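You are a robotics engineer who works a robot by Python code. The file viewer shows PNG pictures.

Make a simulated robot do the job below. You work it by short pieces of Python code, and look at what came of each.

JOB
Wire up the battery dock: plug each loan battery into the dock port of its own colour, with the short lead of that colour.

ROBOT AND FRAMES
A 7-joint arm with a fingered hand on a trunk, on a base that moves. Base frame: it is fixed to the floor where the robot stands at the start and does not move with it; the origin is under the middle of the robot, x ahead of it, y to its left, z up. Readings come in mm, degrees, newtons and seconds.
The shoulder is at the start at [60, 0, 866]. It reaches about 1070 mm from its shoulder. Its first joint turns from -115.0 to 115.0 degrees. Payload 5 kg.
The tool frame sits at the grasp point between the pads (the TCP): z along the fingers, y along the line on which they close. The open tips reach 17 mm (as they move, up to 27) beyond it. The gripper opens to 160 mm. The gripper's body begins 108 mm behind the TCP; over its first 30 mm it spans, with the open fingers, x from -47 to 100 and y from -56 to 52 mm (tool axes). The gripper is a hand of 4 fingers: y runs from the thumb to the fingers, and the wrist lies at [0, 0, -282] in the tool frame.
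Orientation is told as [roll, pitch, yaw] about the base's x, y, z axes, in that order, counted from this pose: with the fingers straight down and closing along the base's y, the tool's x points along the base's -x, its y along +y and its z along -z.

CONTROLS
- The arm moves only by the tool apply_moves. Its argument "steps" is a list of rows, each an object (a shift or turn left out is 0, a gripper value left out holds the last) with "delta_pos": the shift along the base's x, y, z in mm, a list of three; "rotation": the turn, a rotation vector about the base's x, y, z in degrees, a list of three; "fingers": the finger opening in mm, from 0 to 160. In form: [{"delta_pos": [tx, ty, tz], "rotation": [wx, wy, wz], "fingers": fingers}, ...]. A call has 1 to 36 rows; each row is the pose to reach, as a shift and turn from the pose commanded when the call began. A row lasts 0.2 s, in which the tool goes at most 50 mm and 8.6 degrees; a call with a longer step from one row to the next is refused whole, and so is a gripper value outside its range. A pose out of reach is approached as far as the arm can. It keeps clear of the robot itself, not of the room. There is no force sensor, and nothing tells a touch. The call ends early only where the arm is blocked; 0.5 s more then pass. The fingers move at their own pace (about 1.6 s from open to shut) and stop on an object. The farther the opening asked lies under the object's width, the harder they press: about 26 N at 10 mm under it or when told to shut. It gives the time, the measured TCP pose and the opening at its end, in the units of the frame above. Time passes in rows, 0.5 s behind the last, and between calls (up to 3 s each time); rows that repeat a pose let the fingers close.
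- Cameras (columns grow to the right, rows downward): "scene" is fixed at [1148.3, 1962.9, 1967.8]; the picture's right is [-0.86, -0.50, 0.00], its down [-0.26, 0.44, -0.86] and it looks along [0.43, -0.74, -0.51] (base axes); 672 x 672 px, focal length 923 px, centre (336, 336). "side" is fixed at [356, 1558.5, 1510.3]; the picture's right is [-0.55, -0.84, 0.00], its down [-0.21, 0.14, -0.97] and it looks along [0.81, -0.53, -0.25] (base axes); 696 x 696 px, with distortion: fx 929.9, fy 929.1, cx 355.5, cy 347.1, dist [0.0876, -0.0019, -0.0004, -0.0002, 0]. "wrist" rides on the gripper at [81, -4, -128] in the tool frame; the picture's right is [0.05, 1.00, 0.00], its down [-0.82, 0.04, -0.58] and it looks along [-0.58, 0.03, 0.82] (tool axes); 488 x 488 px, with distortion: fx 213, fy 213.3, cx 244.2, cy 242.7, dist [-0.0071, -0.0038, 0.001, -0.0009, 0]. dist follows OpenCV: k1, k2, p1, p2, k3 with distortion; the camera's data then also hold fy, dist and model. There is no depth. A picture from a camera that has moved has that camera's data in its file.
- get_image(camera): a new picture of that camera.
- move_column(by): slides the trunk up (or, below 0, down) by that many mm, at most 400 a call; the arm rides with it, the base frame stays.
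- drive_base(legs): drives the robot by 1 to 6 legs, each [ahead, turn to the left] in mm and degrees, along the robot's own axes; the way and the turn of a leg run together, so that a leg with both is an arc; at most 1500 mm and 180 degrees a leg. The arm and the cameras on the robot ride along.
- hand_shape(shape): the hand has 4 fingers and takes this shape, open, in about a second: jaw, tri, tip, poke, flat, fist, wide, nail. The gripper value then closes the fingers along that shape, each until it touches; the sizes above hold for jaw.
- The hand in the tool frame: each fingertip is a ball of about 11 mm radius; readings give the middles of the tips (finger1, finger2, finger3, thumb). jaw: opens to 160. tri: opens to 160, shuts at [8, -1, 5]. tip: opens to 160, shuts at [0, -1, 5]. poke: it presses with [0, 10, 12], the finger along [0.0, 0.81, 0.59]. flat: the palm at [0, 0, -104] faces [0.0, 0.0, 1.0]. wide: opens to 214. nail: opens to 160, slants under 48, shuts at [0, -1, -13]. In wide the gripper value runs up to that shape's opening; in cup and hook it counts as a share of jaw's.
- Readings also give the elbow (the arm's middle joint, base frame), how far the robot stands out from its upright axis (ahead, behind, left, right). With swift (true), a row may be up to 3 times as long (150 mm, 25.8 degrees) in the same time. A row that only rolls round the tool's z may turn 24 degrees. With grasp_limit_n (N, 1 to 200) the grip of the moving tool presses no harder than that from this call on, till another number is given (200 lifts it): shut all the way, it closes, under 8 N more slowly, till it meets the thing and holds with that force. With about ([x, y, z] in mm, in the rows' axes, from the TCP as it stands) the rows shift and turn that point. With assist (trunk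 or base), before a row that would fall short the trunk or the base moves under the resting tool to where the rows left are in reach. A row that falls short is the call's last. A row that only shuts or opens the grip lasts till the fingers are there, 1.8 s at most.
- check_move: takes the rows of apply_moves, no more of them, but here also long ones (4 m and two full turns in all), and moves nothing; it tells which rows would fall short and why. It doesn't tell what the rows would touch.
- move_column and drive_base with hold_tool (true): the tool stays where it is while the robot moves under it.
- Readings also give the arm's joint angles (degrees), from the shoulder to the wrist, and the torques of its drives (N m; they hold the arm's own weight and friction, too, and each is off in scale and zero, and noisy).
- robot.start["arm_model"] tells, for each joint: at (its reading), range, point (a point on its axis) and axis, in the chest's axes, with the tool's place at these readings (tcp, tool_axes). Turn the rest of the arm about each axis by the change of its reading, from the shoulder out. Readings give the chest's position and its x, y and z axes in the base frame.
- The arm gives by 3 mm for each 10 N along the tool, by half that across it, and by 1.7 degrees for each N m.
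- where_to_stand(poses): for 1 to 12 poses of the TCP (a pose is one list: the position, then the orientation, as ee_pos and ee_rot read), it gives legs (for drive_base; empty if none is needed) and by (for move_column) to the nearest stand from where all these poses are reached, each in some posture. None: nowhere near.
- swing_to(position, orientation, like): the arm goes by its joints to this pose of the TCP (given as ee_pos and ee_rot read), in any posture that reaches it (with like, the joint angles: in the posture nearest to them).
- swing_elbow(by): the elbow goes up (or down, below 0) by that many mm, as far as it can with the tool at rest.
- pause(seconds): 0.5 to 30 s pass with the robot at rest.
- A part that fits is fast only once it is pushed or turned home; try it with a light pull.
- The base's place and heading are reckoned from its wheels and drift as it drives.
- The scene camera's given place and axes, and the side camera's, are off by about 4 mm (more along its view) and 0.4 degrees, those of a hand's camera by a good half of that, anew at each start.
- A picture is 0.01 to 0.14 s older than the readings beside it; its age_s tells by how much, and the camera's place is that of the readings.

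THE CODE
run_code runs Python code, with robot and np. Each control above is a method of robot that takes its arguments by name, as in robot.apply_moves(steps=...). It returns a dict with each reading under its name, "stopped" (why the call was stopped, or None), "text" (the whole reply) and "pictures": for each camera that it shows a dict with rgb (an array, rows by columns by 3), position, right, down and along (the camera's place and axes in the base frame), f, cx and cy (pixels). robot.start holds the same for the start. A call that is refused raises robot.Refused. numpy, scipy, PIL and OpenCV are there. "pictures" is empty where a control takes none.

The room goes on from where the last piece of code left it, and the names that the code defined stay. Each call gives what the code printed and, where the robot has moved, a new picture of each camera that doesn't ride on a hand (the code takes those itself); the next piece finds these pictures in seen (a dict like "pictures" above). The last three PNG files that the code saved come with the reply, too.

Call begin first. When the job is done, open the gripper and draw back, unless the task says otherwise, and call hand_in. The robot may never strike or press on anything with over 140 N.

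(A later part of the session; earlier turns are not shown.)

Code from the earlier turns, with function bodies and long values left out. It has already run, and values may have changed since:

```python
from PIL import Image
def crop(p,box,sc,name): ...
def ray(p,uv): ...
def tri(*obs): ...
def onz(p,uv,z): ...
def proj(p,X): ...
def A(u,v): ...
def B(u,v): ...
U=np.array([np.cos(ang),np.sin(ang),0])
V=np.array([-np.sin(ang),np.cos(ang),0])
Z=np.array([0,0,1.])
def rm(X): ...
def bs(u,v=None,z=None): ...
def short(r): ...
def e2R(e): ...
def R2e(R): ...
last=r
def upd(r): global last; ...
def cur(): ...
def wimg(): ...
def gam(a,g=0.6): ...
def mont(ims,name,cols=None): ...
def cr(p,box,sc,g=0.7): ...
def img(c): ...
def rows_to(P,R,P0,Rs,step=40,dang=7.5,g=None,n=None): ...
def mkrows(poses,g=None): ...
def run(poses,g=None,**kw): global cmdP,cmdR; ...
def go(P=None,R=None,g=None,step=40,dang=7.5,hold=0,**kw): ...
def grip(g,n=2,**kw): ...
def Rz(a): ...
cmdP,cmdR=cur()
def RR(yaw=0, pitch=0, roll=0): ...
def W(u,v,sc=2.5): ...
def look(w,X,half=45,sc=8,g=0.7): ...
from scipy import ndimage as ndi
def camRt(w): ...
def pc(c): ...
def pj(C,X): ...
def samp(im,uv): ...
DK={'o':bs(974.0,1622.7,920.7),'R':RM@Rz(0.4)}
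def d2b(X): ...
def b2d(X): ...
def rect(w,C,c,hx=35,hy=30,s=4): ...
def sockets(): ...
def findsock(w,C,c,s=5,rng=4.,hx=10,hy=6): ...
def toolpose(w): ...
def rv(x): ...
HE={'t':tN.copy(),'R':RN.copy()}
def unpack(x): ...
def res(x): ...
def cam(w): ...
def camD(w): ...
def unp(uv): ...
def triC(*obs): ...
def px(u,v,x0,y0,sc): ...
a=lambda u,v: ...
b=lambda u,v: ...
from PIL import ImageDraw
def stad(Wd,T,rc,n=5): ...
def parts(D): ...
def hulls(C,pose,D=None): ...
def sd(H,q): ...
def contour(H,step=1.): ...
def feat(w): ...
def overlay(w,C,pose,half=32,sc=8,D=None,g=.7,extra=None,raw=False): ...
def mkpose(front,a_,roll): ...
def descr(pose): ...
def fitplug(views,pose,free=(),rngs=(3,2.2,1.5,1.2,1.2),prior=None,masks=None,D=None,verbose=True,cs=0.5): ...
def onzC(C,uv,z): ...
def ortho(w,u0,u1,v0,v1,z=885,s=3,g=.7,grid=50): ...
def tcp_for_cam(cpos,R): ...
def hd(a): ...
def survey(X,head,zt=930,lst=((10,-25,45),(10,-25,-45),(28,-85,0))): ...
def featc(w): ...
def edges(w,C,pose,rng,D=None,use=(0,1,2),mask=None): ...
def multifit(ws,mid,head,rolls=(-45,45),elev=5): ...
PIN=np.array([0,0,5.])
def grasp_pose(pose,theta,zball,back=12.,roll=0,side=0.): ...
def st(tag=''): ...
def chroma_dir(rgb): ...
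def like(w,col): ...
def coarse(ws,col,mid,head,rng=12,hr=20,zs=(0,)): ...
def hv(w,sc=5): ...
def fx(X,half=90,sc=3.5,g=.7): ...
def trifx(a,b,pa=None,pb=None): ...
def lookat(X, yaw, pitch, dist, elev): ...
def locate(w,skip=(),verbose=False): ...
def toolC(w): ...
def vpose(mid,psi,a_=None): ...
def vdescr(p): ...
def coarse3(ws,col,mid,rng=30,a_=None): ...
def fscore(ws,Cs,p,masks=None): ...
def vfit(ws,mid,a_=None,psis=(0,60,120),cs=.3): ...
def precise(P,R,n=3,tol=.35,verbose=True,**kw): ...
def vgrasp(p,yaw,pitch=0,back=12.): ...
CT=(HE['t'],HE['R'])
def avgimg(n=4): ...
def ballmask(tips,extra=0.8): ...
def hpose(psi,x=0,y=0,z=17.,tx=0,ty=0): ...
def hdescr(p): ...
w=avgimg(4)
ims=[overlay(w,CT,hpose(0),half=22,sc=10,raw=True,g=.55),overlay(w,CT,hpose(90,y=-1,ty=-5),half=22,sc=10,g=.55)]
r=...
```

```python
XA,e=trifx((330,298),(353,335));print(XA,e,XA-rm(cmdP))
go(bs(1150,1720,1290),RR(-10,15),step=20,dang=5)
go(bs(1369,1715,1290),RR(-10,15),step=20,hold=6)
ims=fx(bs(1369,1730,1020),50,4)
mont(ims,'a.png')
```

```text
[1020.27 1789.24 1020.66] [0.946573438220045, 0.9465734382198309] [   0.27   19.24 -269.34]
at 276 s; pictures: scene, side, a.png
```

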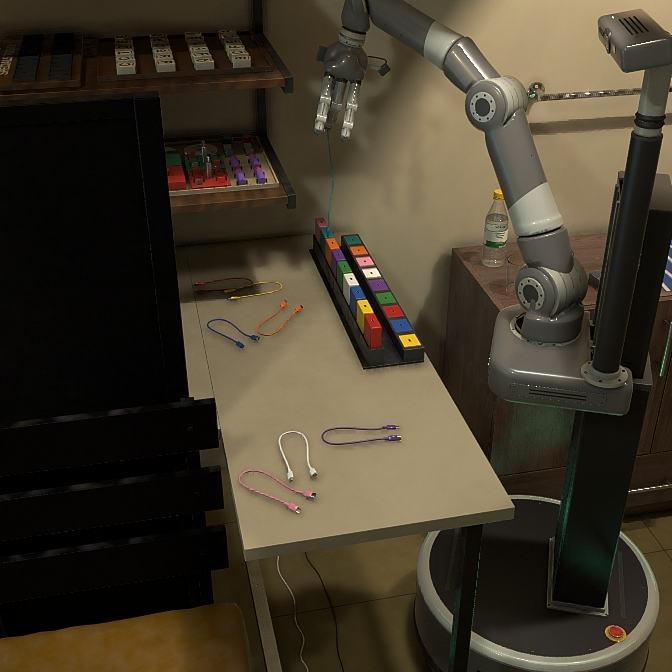

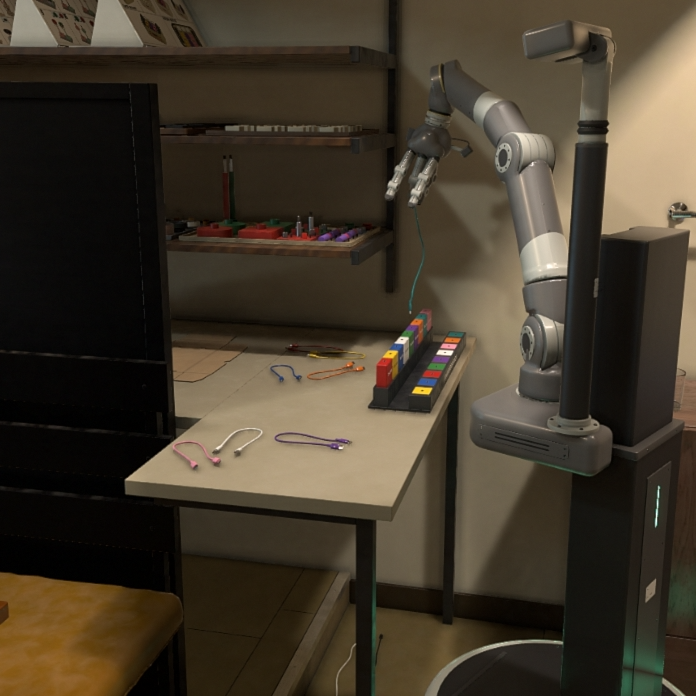

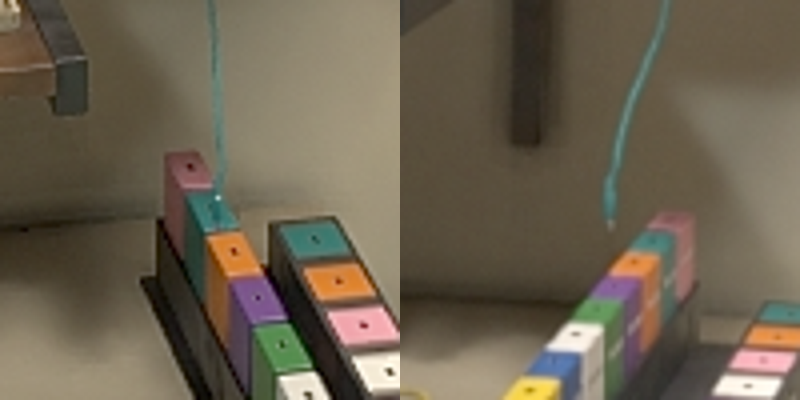

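```python
ims=[]
go(bs(1369,1728,1290),step=10,hold=3)
go(bs(1369,1728,1205),step=12,hold=1)
go(bs(1372,1640,1185),RR(-10,8),step=12)
go(bs(1378,1560,1120),RR(-10,0),step=12,hold=1);ims+=fx(bs(1400,1660,990),45,4.4)
go(bs(1385,1510,1030),step=12)
go(bs(1410,1525,975),step=12,hold=1);ims+=fx(bs(1400,1660,990),45,4.4)
go(bs(1501,1615,965),RR(-3,0),step=10,hold=2);ims+=fx(bs(1400,1660,990),45,4.4);short(last)
w=wimg()
mont(ims[0::2]+ims[1::2],'a.png',3);mont([cr(w,(0,60,488,360),2)],'b.png')
```

```text
{'stopped': None, 'clock': 293.3, 'ee_pos': [2204.2, -1.0, 964.6], 'ee_rot': [0.0, -0.1, 39.8], 'finger_gap': 3.4, 'joint angles': [47.5, 40.0, 11.1, 69.3, -31.8, 84.6, -173.0], 'robot x, y, heading': [1536.9, 239.5, 18.1], 'elbow': [1842.5, 125.8, 1335.1], 'chest position': [1538.9, 238.6, 1062.6]}
at 293 s; pictures: scene, side, a.png, b.png
```

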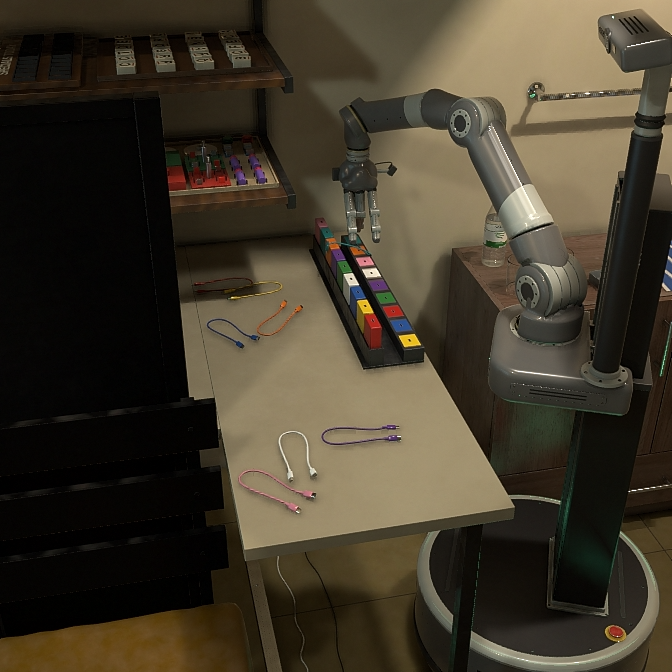

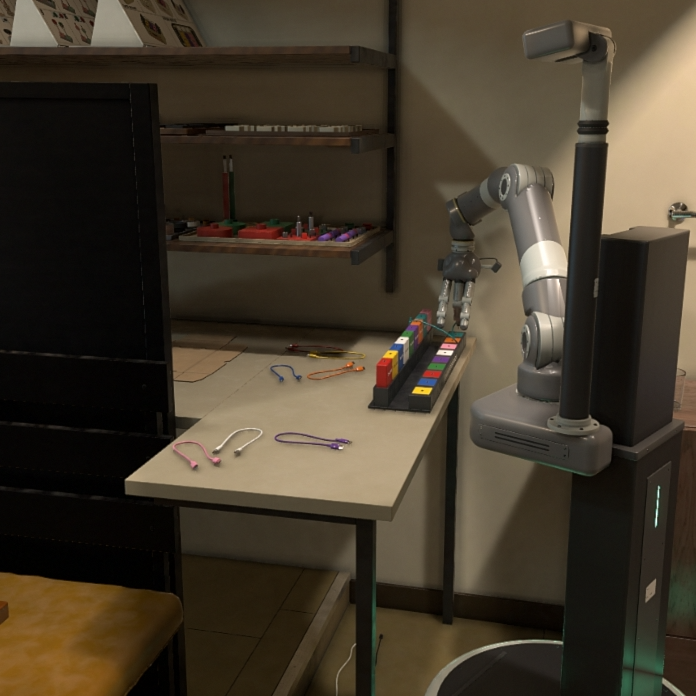

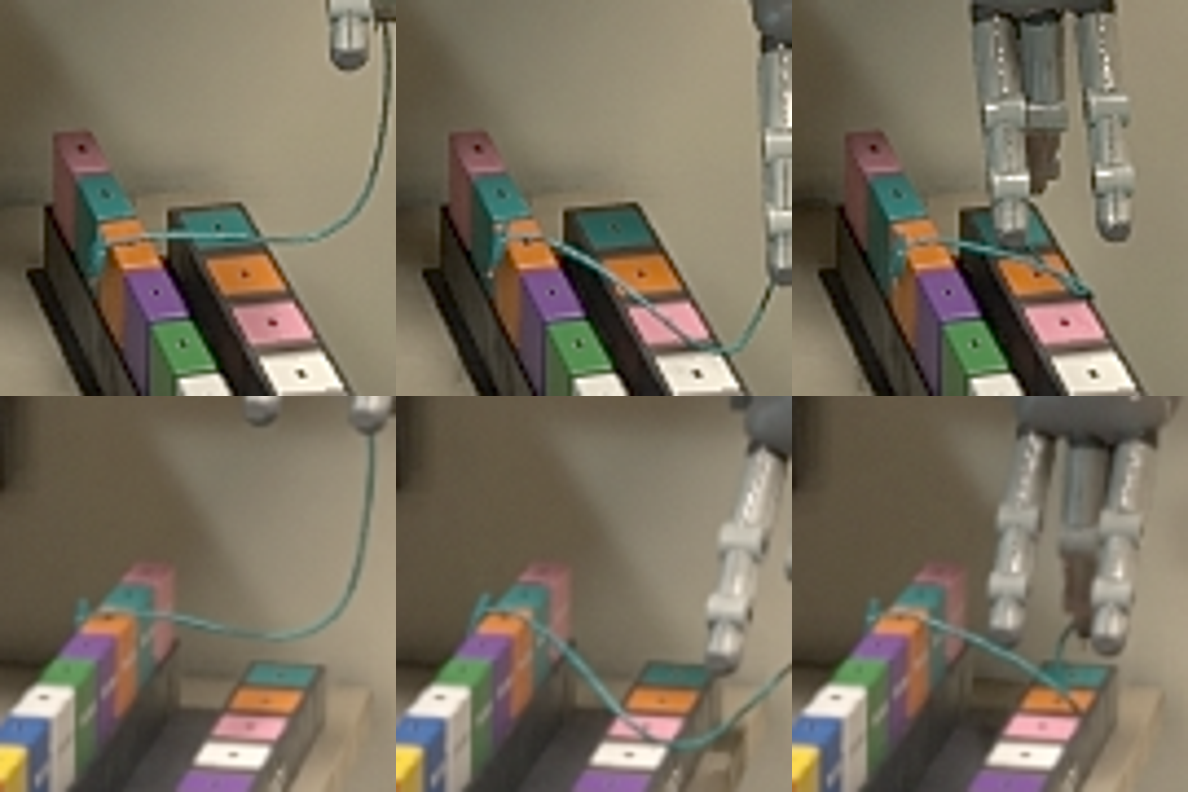

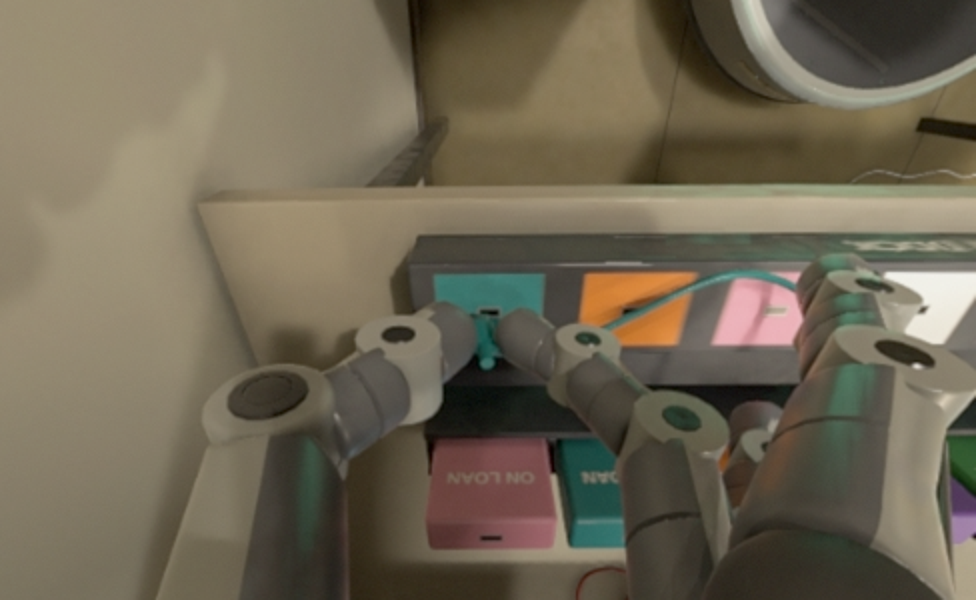

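```python
w=avgimg(4);ims=[overlay(w,CT,hpose(0),half=22,sc=10,raw=True,g=.6)]
go(bs(1490,1565,985),RR(-6,0),step=10,hold=2)
w=avgimg(6);ims.append(overlay(w,CT,hpose(0),half=22,sc=10,raw=True,g=.6))
mk_=ballmask([0,[0,12.9,6.3],0,[0,-16.2,3.8]])
def hprior(p,back=12.):
    q=p[0]-back*p[1][:,0];return (q-np.array([0,0,5.]))/np.array([1.2,.6,1.5])
for psi in (70,90,110):
    p,_,_=fitplug([(w,CT)],hpose(psi,y=-.5,ty=-5,z=16),rngs=(1.6,1.5,1.3,1.2),prior=hprior,masks=[mk_],cs=0)
    print(hdescr(p),fscore([w],[CT],p,[mk_]))
    if psi==90:ph=p;ims.append(overlay(w,CT,hpose(0),half=22,sc=10,raw=True,g=.6));ims[-1]=overlay(w,CT,p,half=22,sc=10,g=.6)
mont(ims,'a.png')
```

```text
fit n [18] rms 0.27 sig [0.75 0.36 1.23 4.75 2.18 1.29]
front [-0.08 -1.84 17.23] tip [-0.56 -3.13 24.8 ] tilt x -3.6 y -9.7 psi 50.8 0.05199865017261685
fit n [16] rms 0.18 sig [0.72 0.39 1.2  4.14 1.33 1.77]
front [ 0.86 -2.42 17.75] tip [ 0.64 -3.99 25.28] tilt x -1.7 y -11.7 psi -89.1 0.09319897358695806
fit n [22] rms 0.22 sig [0.74 0.31 1.33 4.25 2.85 1.83]
front [ 0.71 -3.81 15.43] tip [ 1.84 -5.79 22.79] tilt x 8.7 y -15.1 psi -89.2 0.11561987838123654
at 295 s; pictures: scene, side, a.png
```

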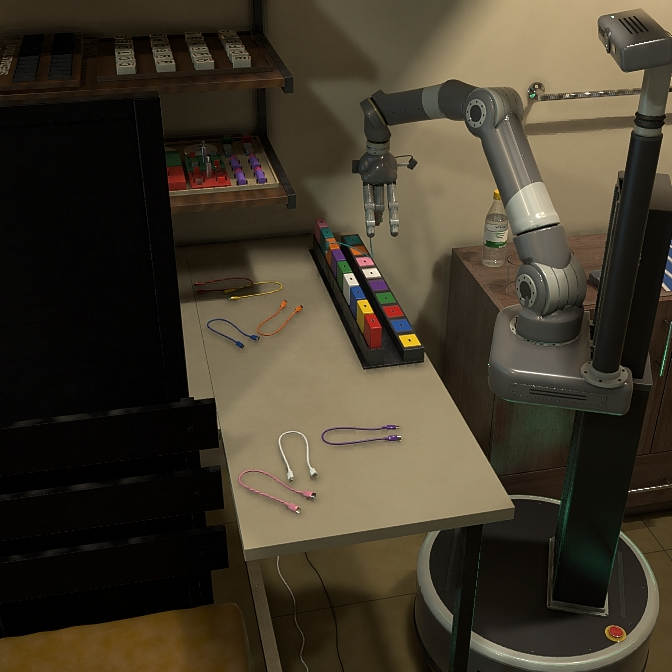

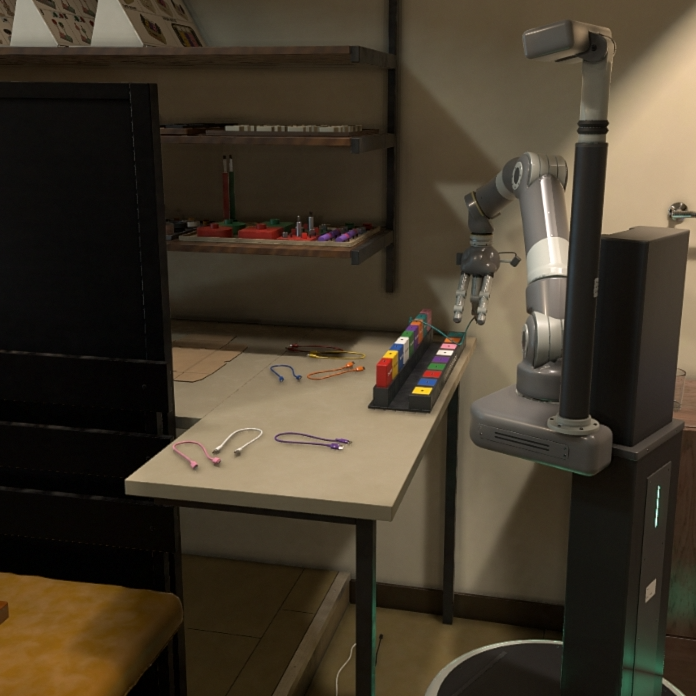

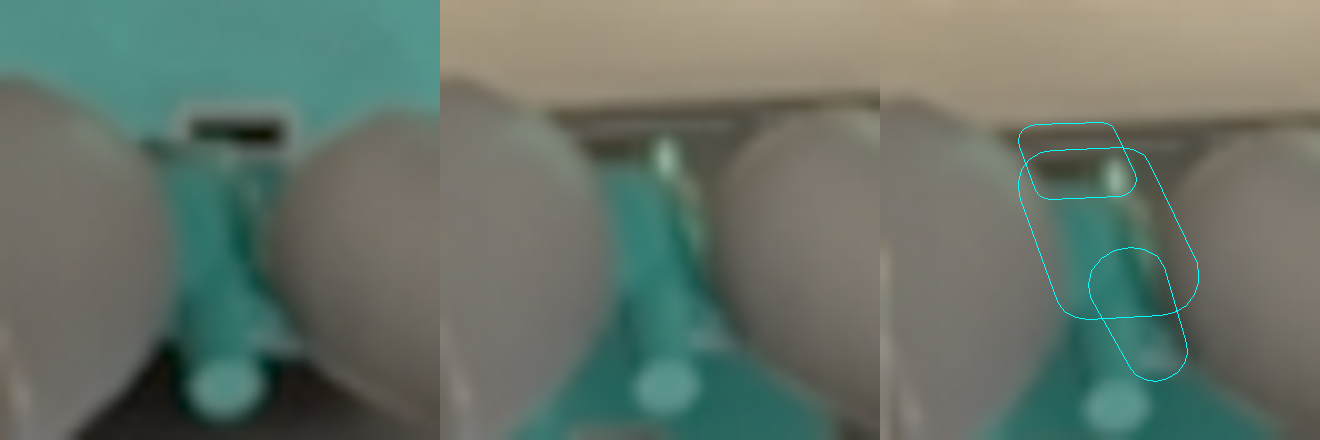

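```python
go(bs(1545,1590,985),RR(-12,0),step=10,hold=2);short(last)
w=avgimg(6)
def grid(w,half=22,sc=16,g=.6,c=(243,229)):
    x0,y0=c[0]-half,c[1]-half
    im=Image.fromarray(cr(w,(x0,y0,x0+2*half,y0+2*half),sc,g));d=ImageDraw.Draw(im)
    for k in range(0,2*half):
        if (x0+k)%5==0:d.line([((k+.5)*sc,0),((k+.5)*sc,8)],fill='red');d.text(((k+.5)*sc-8,9),str(x0+k),fill='red')
        if (y0+k)%5==0:d.line([(0,(k+.5)*sc),(8,(k+.5)*sc)],fill='red');d.text((10,(k+.5)*sc-5),str(y0+k),fill='red')
    return np.array(im)
mont([grid(w)],'a.png');print(pj(CT,[[0,0,5],[0,0,17],[0,0,24.7],[0,0,-9]]))
```

```text
{'stopped': None, 'clock': 297.0, 'ee_pos': [2218.0, -49.9, 984.1], 'ee_rot': [0.1, 0.0, 30.9], 'finger_gap': 3.4, 'joint angles': [49.2, 45.1, 9.8, 57.3, -35.0, 93.3, -171.6], 'robot x, y, heading': [1536.9, 239.5, 18.1], 'elbow': [1856.3, 109.3, 1309.7], 'chest position': [1539.8, 238.9, 1064.5]}
[[243.12 228.37]
 [243.15 220.37]
 [243.17 215.72]
 [243.07 239.06]]
at 297 s; pictures: scene, side, a.png
```

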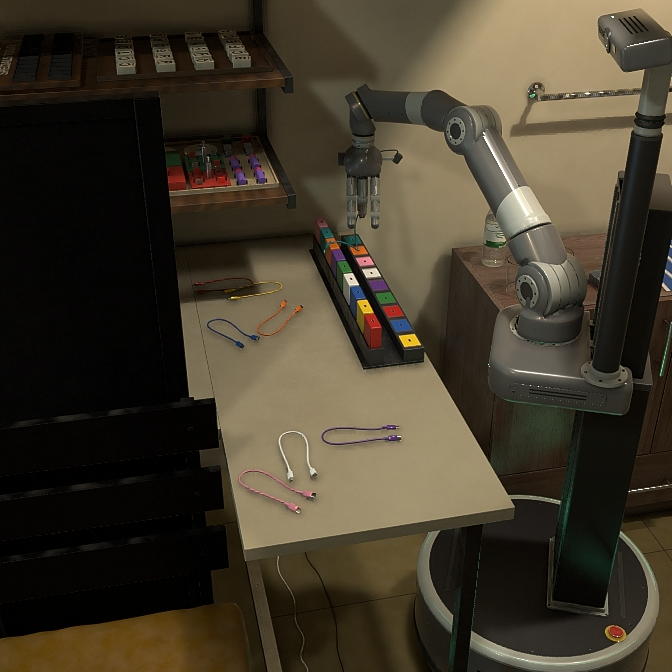

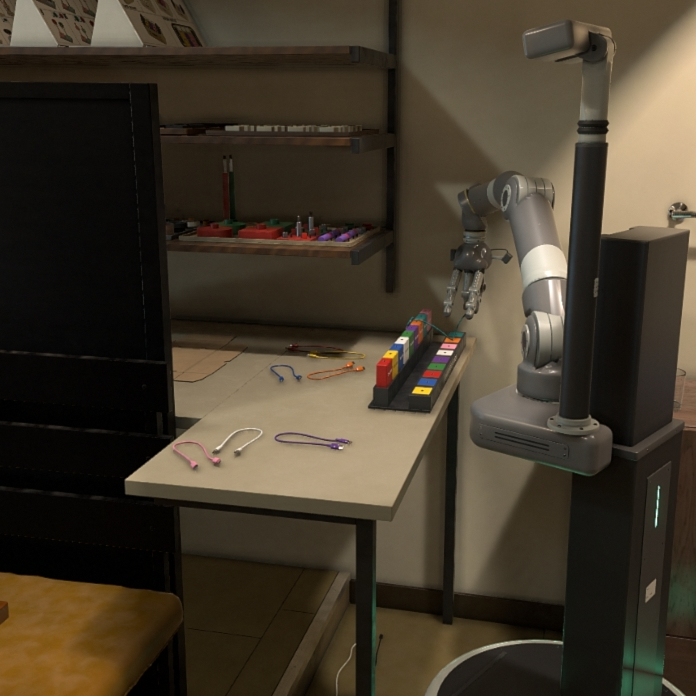

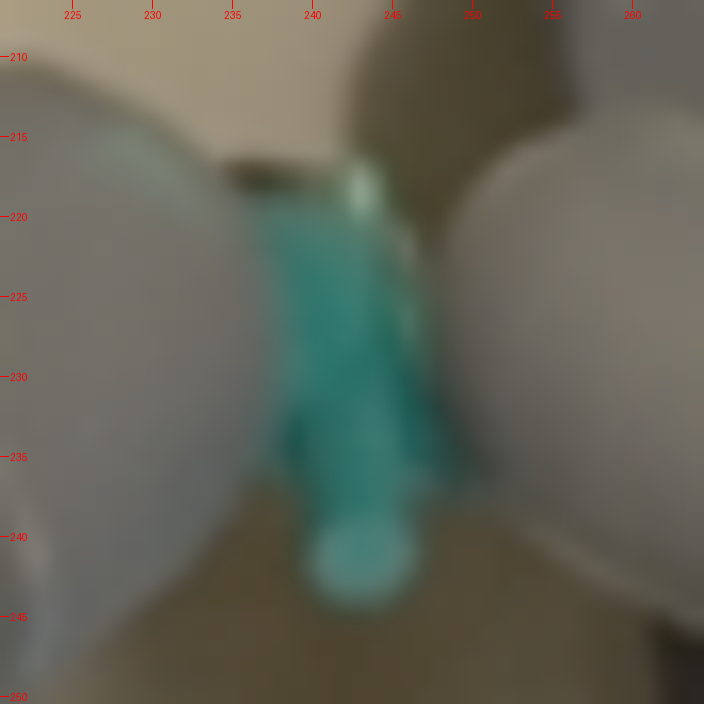

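```python
def ray_at_z(uv,z):
    d=HE['R']@unp(uv);return HE['t']+d*(z-HE['t'][2])/d[2]
def tool_for(tipT,RT,j,off=(0,0,0),flip=1):
    # tool pose that puts the in-hand tip (tipT, axes RT) at socket j + off (dock axes), plug vertical
    ux=DK['R'][:,0]*flip;Rw=np.stack([-Z,ux,np.cross(-Z,ux)],1);R=Rw@RT.T
    return d2b(sockets()[j]+np.array(off,float))-R@tipT,R
tipuv=(239.1,218.0)
RT=hpose(-90,ty=-5.6)[1]
tipT=ray_at_z(tipuv,24.0);print(tipT)
P,R=tool_for(tipT,RT,8,(0,10,8));print(R2e(R))
def tipD(w,tipT): 
    P,R=toolC(w);return b2d(P+R@tipT)
go(P+Z*15,R,step=10);go(P,R,step=5,hold=1);w=precise(P,R);short(last)
base=cmdP.copy();ims=[]
for dz in (-4,-6,-7,-8,-9,-10,-11,-12):
    go(base+Z*dz,step=3,hold=1);w=wimg();locate(w,skip=(8,));t_=tipD(w,tipT)-sockets()[8]
    print(dz+8,t_,w['ns'],last['joint torques'][1:4:2]);ims.append(grid(w,sc=7))
    if t_[2]-(dz+8)>1.3:break
mont(ims,'a.png',4)
```

```text
[-1.88 -3.22 24.  ]
[ 5.6   0.   43.39]
 prec 2 [-1.36  0.34 -0.74] [-0.09  0.01  0.02]
 prec 3 [ 0.48 -1.21  0.92] [-0.2  -0.03  0.11]
 prec 3 [-0.32  1.41 -0.29] [ 0.29 -0.11  0.14]
{'stopped': None, 'clock': 301.0, 'ee_pos': [2217.5, 12.9, 953.8], 'ee_rot': [5.7, 0.3, 43.3], 'finger_gap': 3.4, 'joint angles': [60.0, 51.4, 40.3, 60.2, -58.2, 99.4, -171.5], 'robot x, y, heading': [1536.9, 239.5, 18.1], 'elbow': [1851.4, 62.5, 1281.9], 'chest position': [1539.7, 239.0, 1064.7]}
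4 [0.51 8.56 5.1 ] 1 [-29.21, -6.73]
2 [-0.83  9.29  2.1 ] 1 [-29.71, -7.22]
1 [-0.07  8.86  2.01] 1 [-29.16, -7.07]
0 [-0.06  8.74  0.77] 2 [-29.67, -6.96]
-1 [-0.33  8.71 -0.33] 1 [-29.7, -6.95]
-2 [-0.33  8.93 -1.73] 1 [-29.44, -6.71]
-3 [-0.72  9.1  -2.85] 1 [-29.94, -6.96]
-4 [ 0.39  8.77 -3.13] 1 [-29.45, -6.91]
at 310 s; pictures: scene, side, a.png
```

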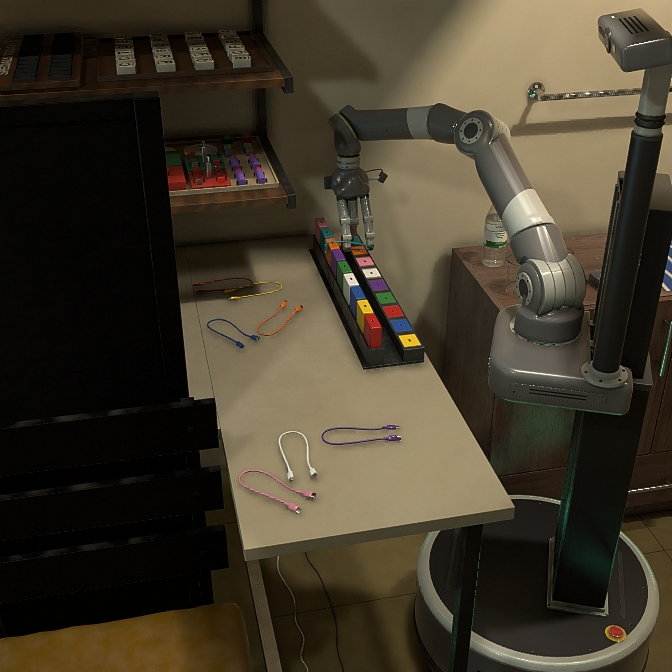

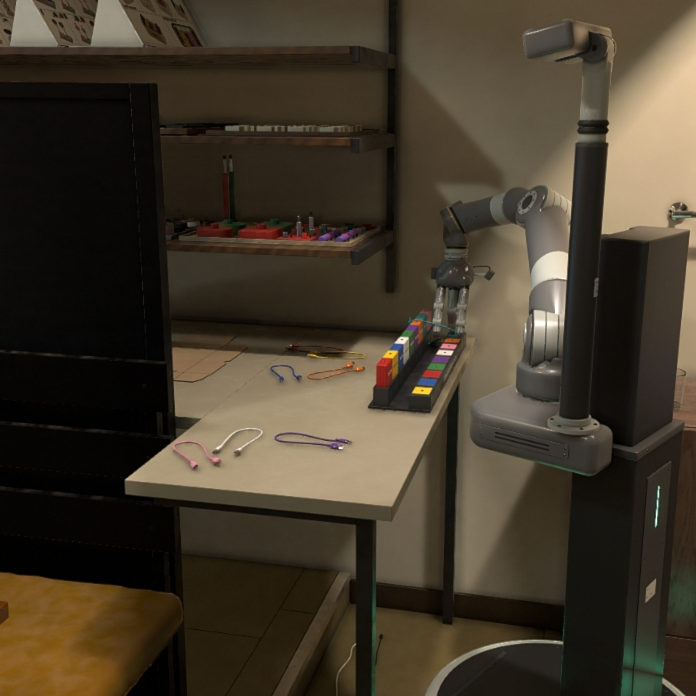

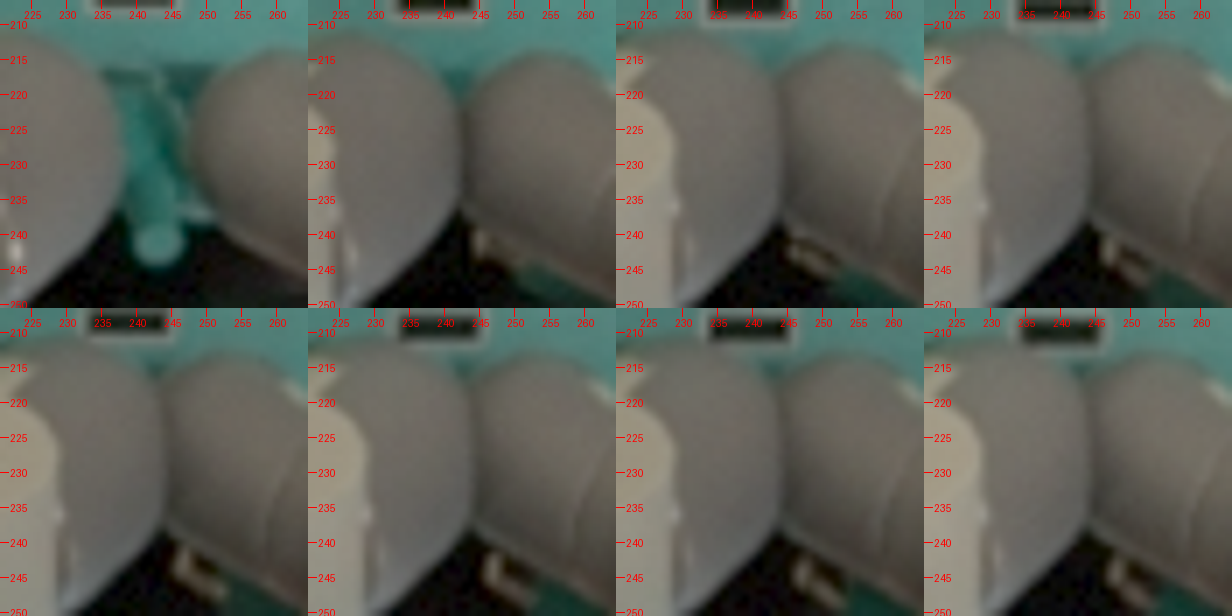

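```python
go(cmdP+Z*40,step=10)
grip(160,2,grasp_limit_n=200)
go(bs(1430,1690,1080),RR(-15,0),hold=3)
w=wimg();locate(w,verbose=True)
mont([cr(w,(60,0,428,300),3)],'b.png');mont(fx(bs(1400,1680,950),45,6),'a.png')
```

```text
loc [4, 5, 8, 13, 14, 16, 17] [-0.73 -0.13 -0.06] [-0.05  0.03  0.01] res [0.14 0.16 0.03 0.12 0.1  0.08 0.07]
at 316 s; pictures: scene, side, b.png, a.png
```

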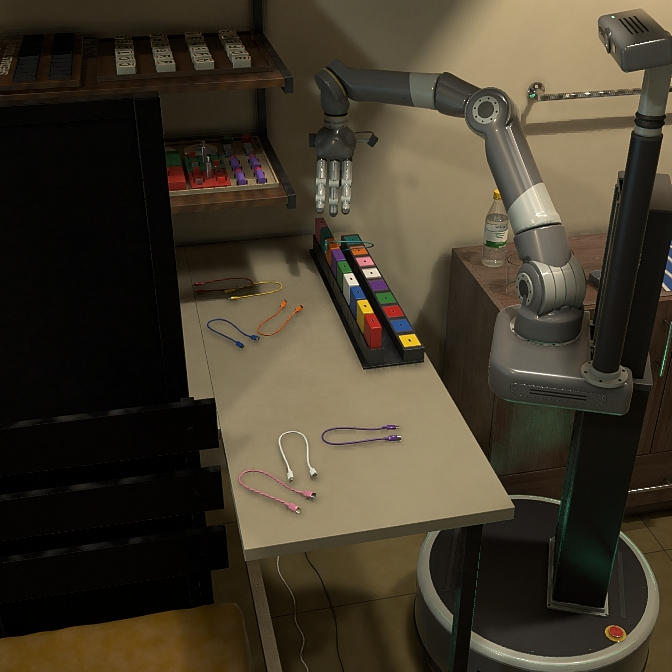

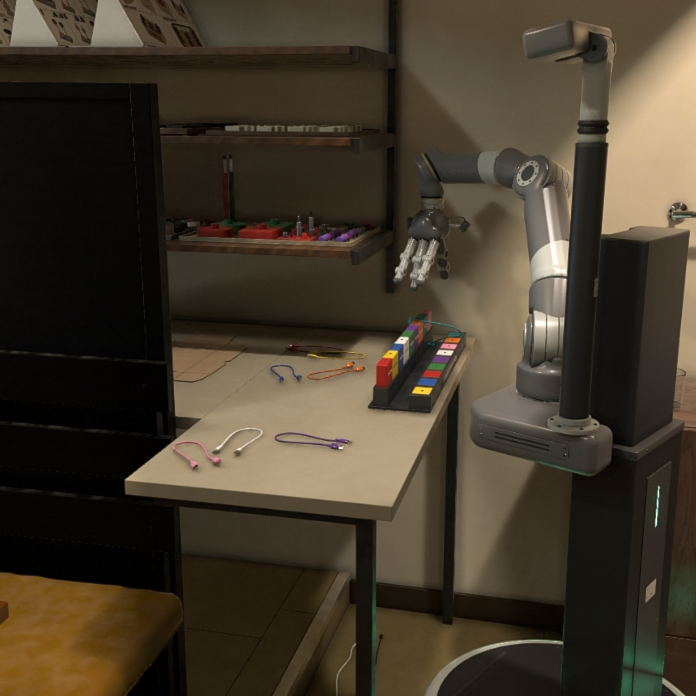

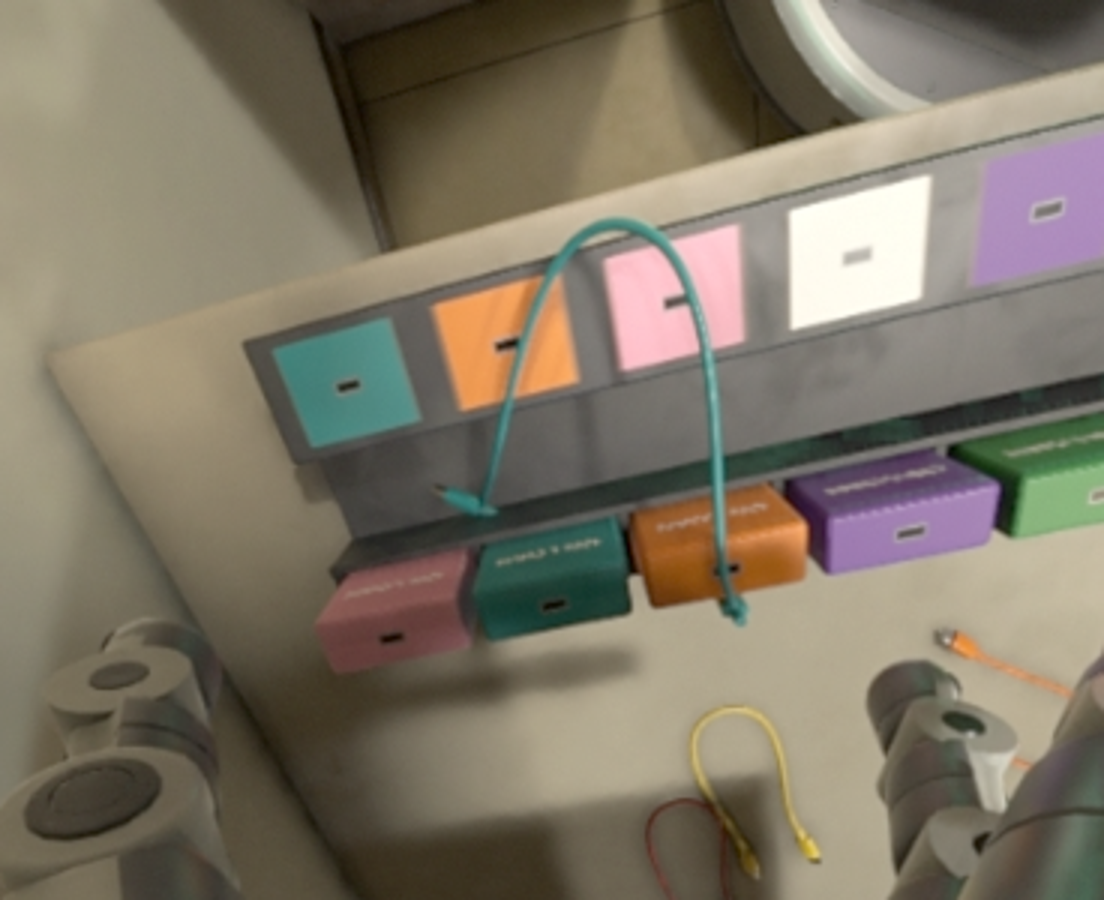

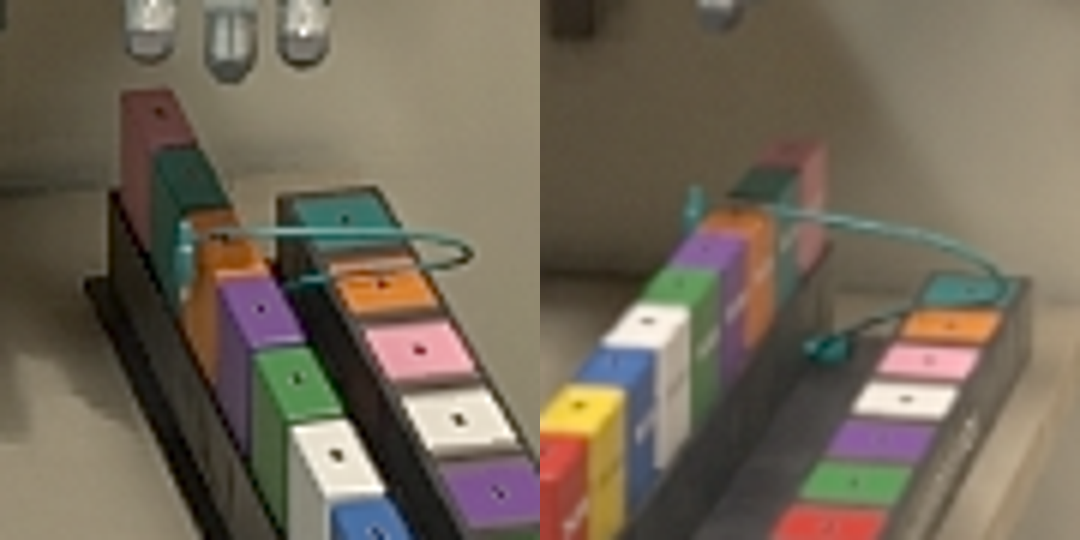

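```python
XA=onzC(cam(w),px(735,607,60,0,3),982);print(rm(XA))
def survey_v(X,lst,col,rng=18):
    ws=[]
    for ya,pi,dist,el in lst:
        P,R=lookat(X,ya,pi,dist,el);go(P,R,hold=1);w=wimg();locate(w);ws.append(w);print('  view',rm(P),w['ns'])
    return ws
ws=survey_v(XA-Z*8,[(-15,5,165,66),(-55,15,155,60),(-100,15,155,58)],'teal')
m=coarse3(ws,'teal',XA-Z*8,18)
pA,CA=vfit(ws,m)
mont([overlay(w,C,pA,sc=6) for w,C in zip(ws,CA)],'a.png')
```

```text
[1366.37 1724.05  982.  ]
  view [1369.15 1749.47 1003.12] 4
  view [1392.48 1747.08 1004.51] 4
  view [1396.54 1722.68 1001.72] 5
coarse 0.91 [1366.26 1726.88  974.  ]
   0 mid [1366.04 1726.66  976.82] tilt(u,v) 2.3 5.6 psi -1.5 score 0.526
   60 mid [1366.87 1727.01  972.34] tilt(u,v) 3.2 16.8 psi 41.2 score 0.523
   120 mid [1366.24 1726.87  973.22] tilt(u,v) 2.5 5.2 psi -3.7 score 0.612
at 321 s; pictures: scene, side, a.png
```

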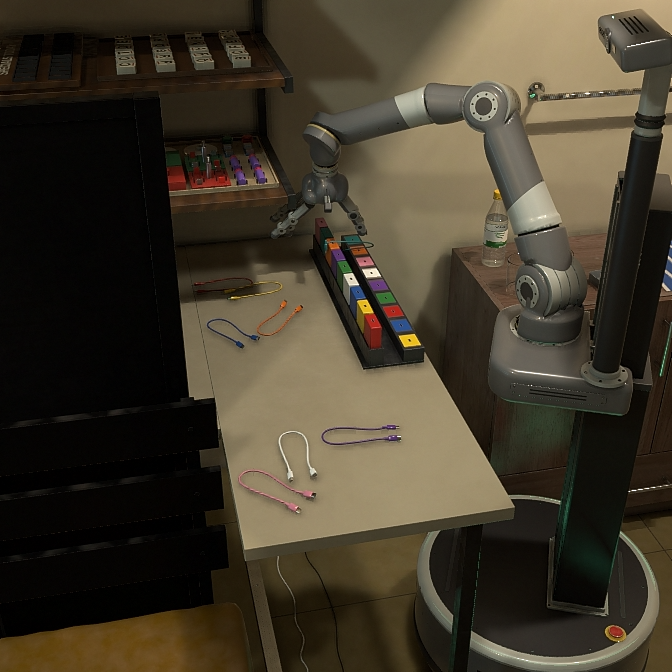

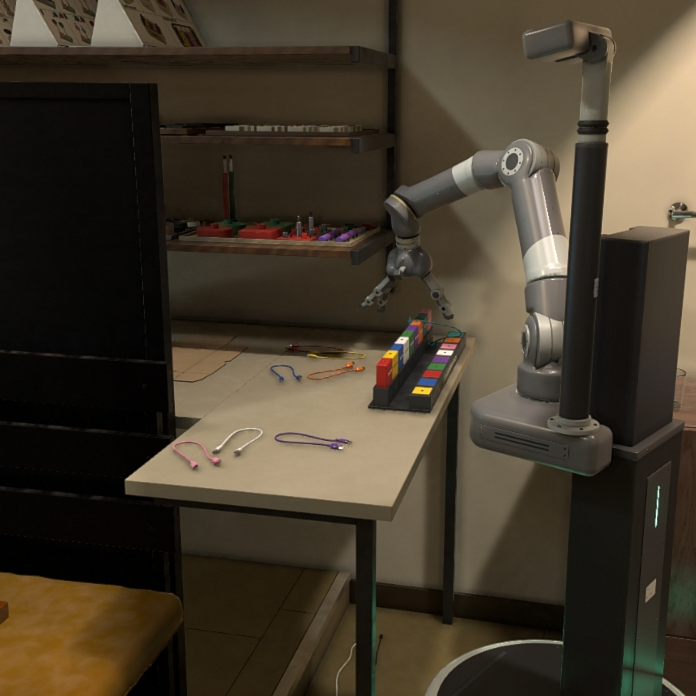

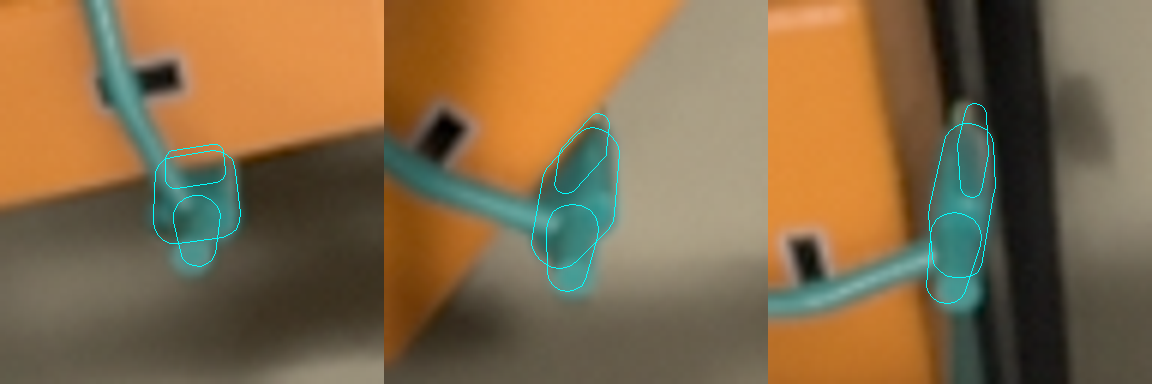

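```python
def cord_at(ws,col,X,e1,e2,r1=25,r2=25):
    g1=np.arange(-r1,r1+.1,.5);g2=np.arange(-r2,r2+.1,.5);A_,B_=np.meshgrid(g1,g2);Xs=X+A_[...,None]*e1+B_[...,None]*e2;sc=0
    for w in ws:
        uv=pj(cam(w),Xs);L=ndi.gaussian_filter(like(w,col),1.5);sc=sc+ndi.map_coordinates(L,[uv[...,1],uv[...,0]],order=1)
    i=np.unravel_index(sc.argmax(),sc.shape);return Xs[i],sc.max()/len(ws)
for v_ in (1715,1700,1680,1660,1645):
    X,s_=cord_at(ws+[w],'teal',bs(1370,v_,975),U,Z);print(rm(X),round(s_,2))
```

```text
[1360.  1715.   997.5] 0.63
[1370.5 1700.   982.5] 0.57
[1369.5 1680.   979.5] 0.95
[1369. 1660.  978.] 0.95
[1369.5 1645.   976.5] 0.92
at 321 s; pictures: none, as the robot has not moved
```

```python
go(cmdP+Z*50)
R=RR(-8,0,6);X=bs(1369.2,1655,977.5);P=X-R@PIN
go(P+Z*70,R,g=22);grip(22,6)
go(P+Z*20,step=10);go(P,step=6,hold=1);w=precise(P,R,n=2);ims=[hv(w,4)]
grip(1.5,3,grasp_limit_n=4);st();ims.append(hv(wimg(),4))
go(cmdP+V*15+Z*2,step=3,hold=2);st();ims.append(hv(wimg(),4));ims+=fx(bs(1370,1700,975),25,8)[1:]
mont(ims,'a.png')
```

```text
prec 4 [-0.14 -0.07 -0.24] [-0.07 -0.12  0.19]
 err [-0.24  0.09  0.13] rot [-0.2  -0.02  0.2 ] gap 0.0 tips [[0.4, 12.0, 7.0], [-0.2, -12.3, 6.2]] idle -8.3 -7.2 tq [0.36, -22.56, 6.56, -6.86, 0.15, 0.29, 0.11]
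 err [0.77 0.12 0.13] rot [-0.2  -0.02  0.2 ] gap 0.0 tips [[0.4, 12.0, 7.0], [-0.2, -12.3, 6.2]] idle -1.3 -0.3 tq [0.9, -23.52, 6.52, -6.69, 0.23, 0.19, 0.18]
at 333 s; pictures: scene, side, a.png
```

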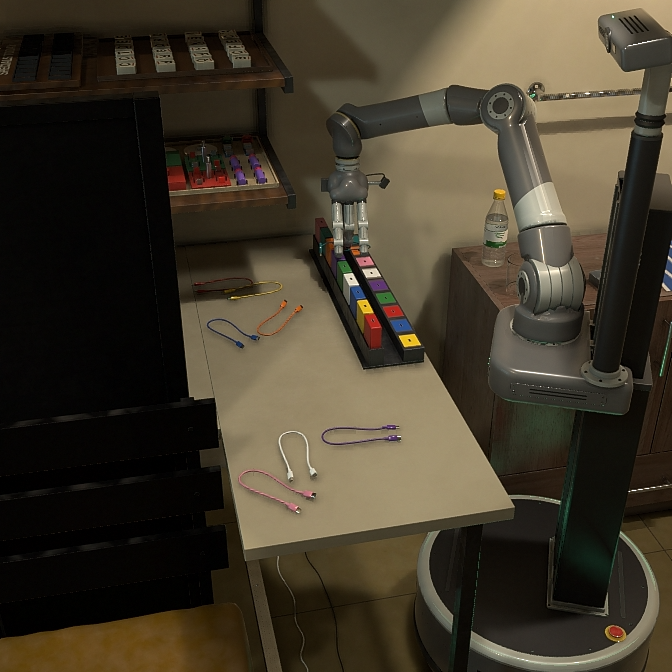

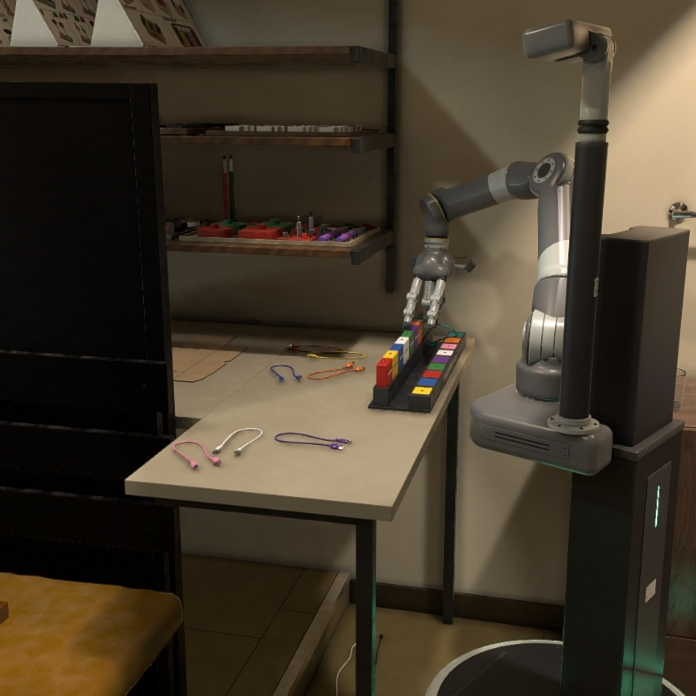

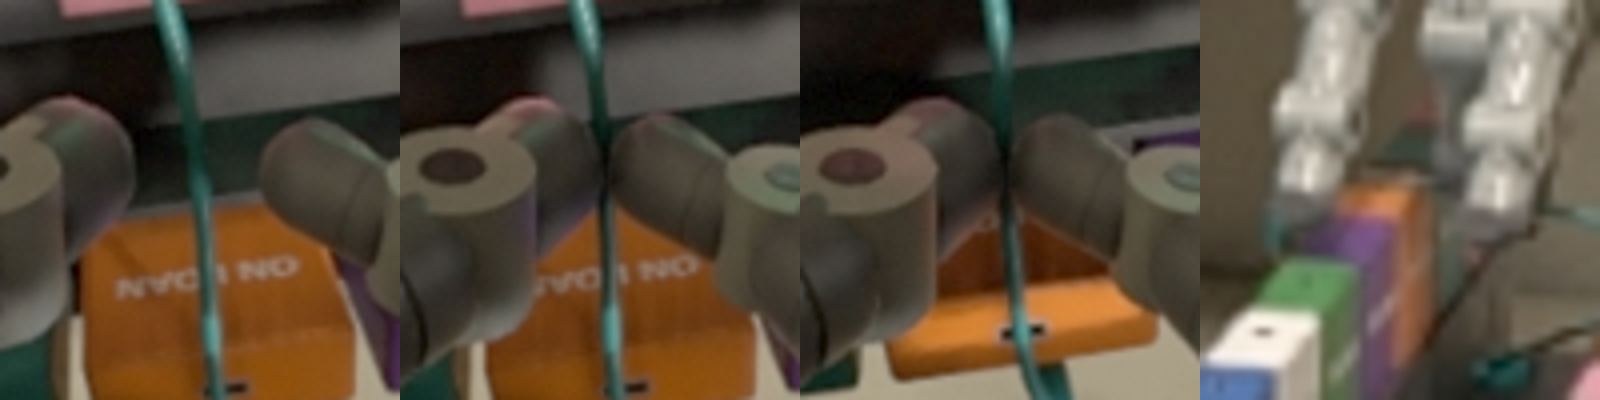

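```python
grip(22,4,grasp_limit_n=200)
go(cmdP+Z*60,step=12);grip(160,1)
def survey_v(X,lst,zmin=1025):
    ws=[]
    for ya,pi,dist,el in lst:
        P,R=lookat(X,ya,pi,dist,el);P[2]=max(P[2],zmin);go(P,R,hold=1);w=wimg();locate(w);ws.append(w)
    return ws
XA=bs(1366,1742,972)
ws=survey_v(XA,[(-15,15,135,70),(-60,20,135,58),(-105,20,135,58)])
m=coarse3(ws,'teal',XA,15)
pA,CA=vfit(ws,m)
mont([overlay(w,C,pA,sc=6) for w,C in zip(ws,CA)]+[overlay(w,C,pA,sc=6,raw=True) for w,C in zip(ws,CA)],'a.png',3)
```

```text
coarse 0.91 [1359.72 1739.65  969.  ]
   0 mid [1362.22 1740.66  966.18] tilt(u,v) 2.0 -0.1 psi -8.7 score 0.702
   60 mid [1361.16 1740.04  972.17] tilt(u,v) 0.5 8.0 psi 37.2 score 0.435
   120 mid [1362.09 1740.36  966.69] tilt(u,v) 0.9 -0.6 psi -22.0 score 0.583
at 342 s; pictures: scene, side, a.png
```

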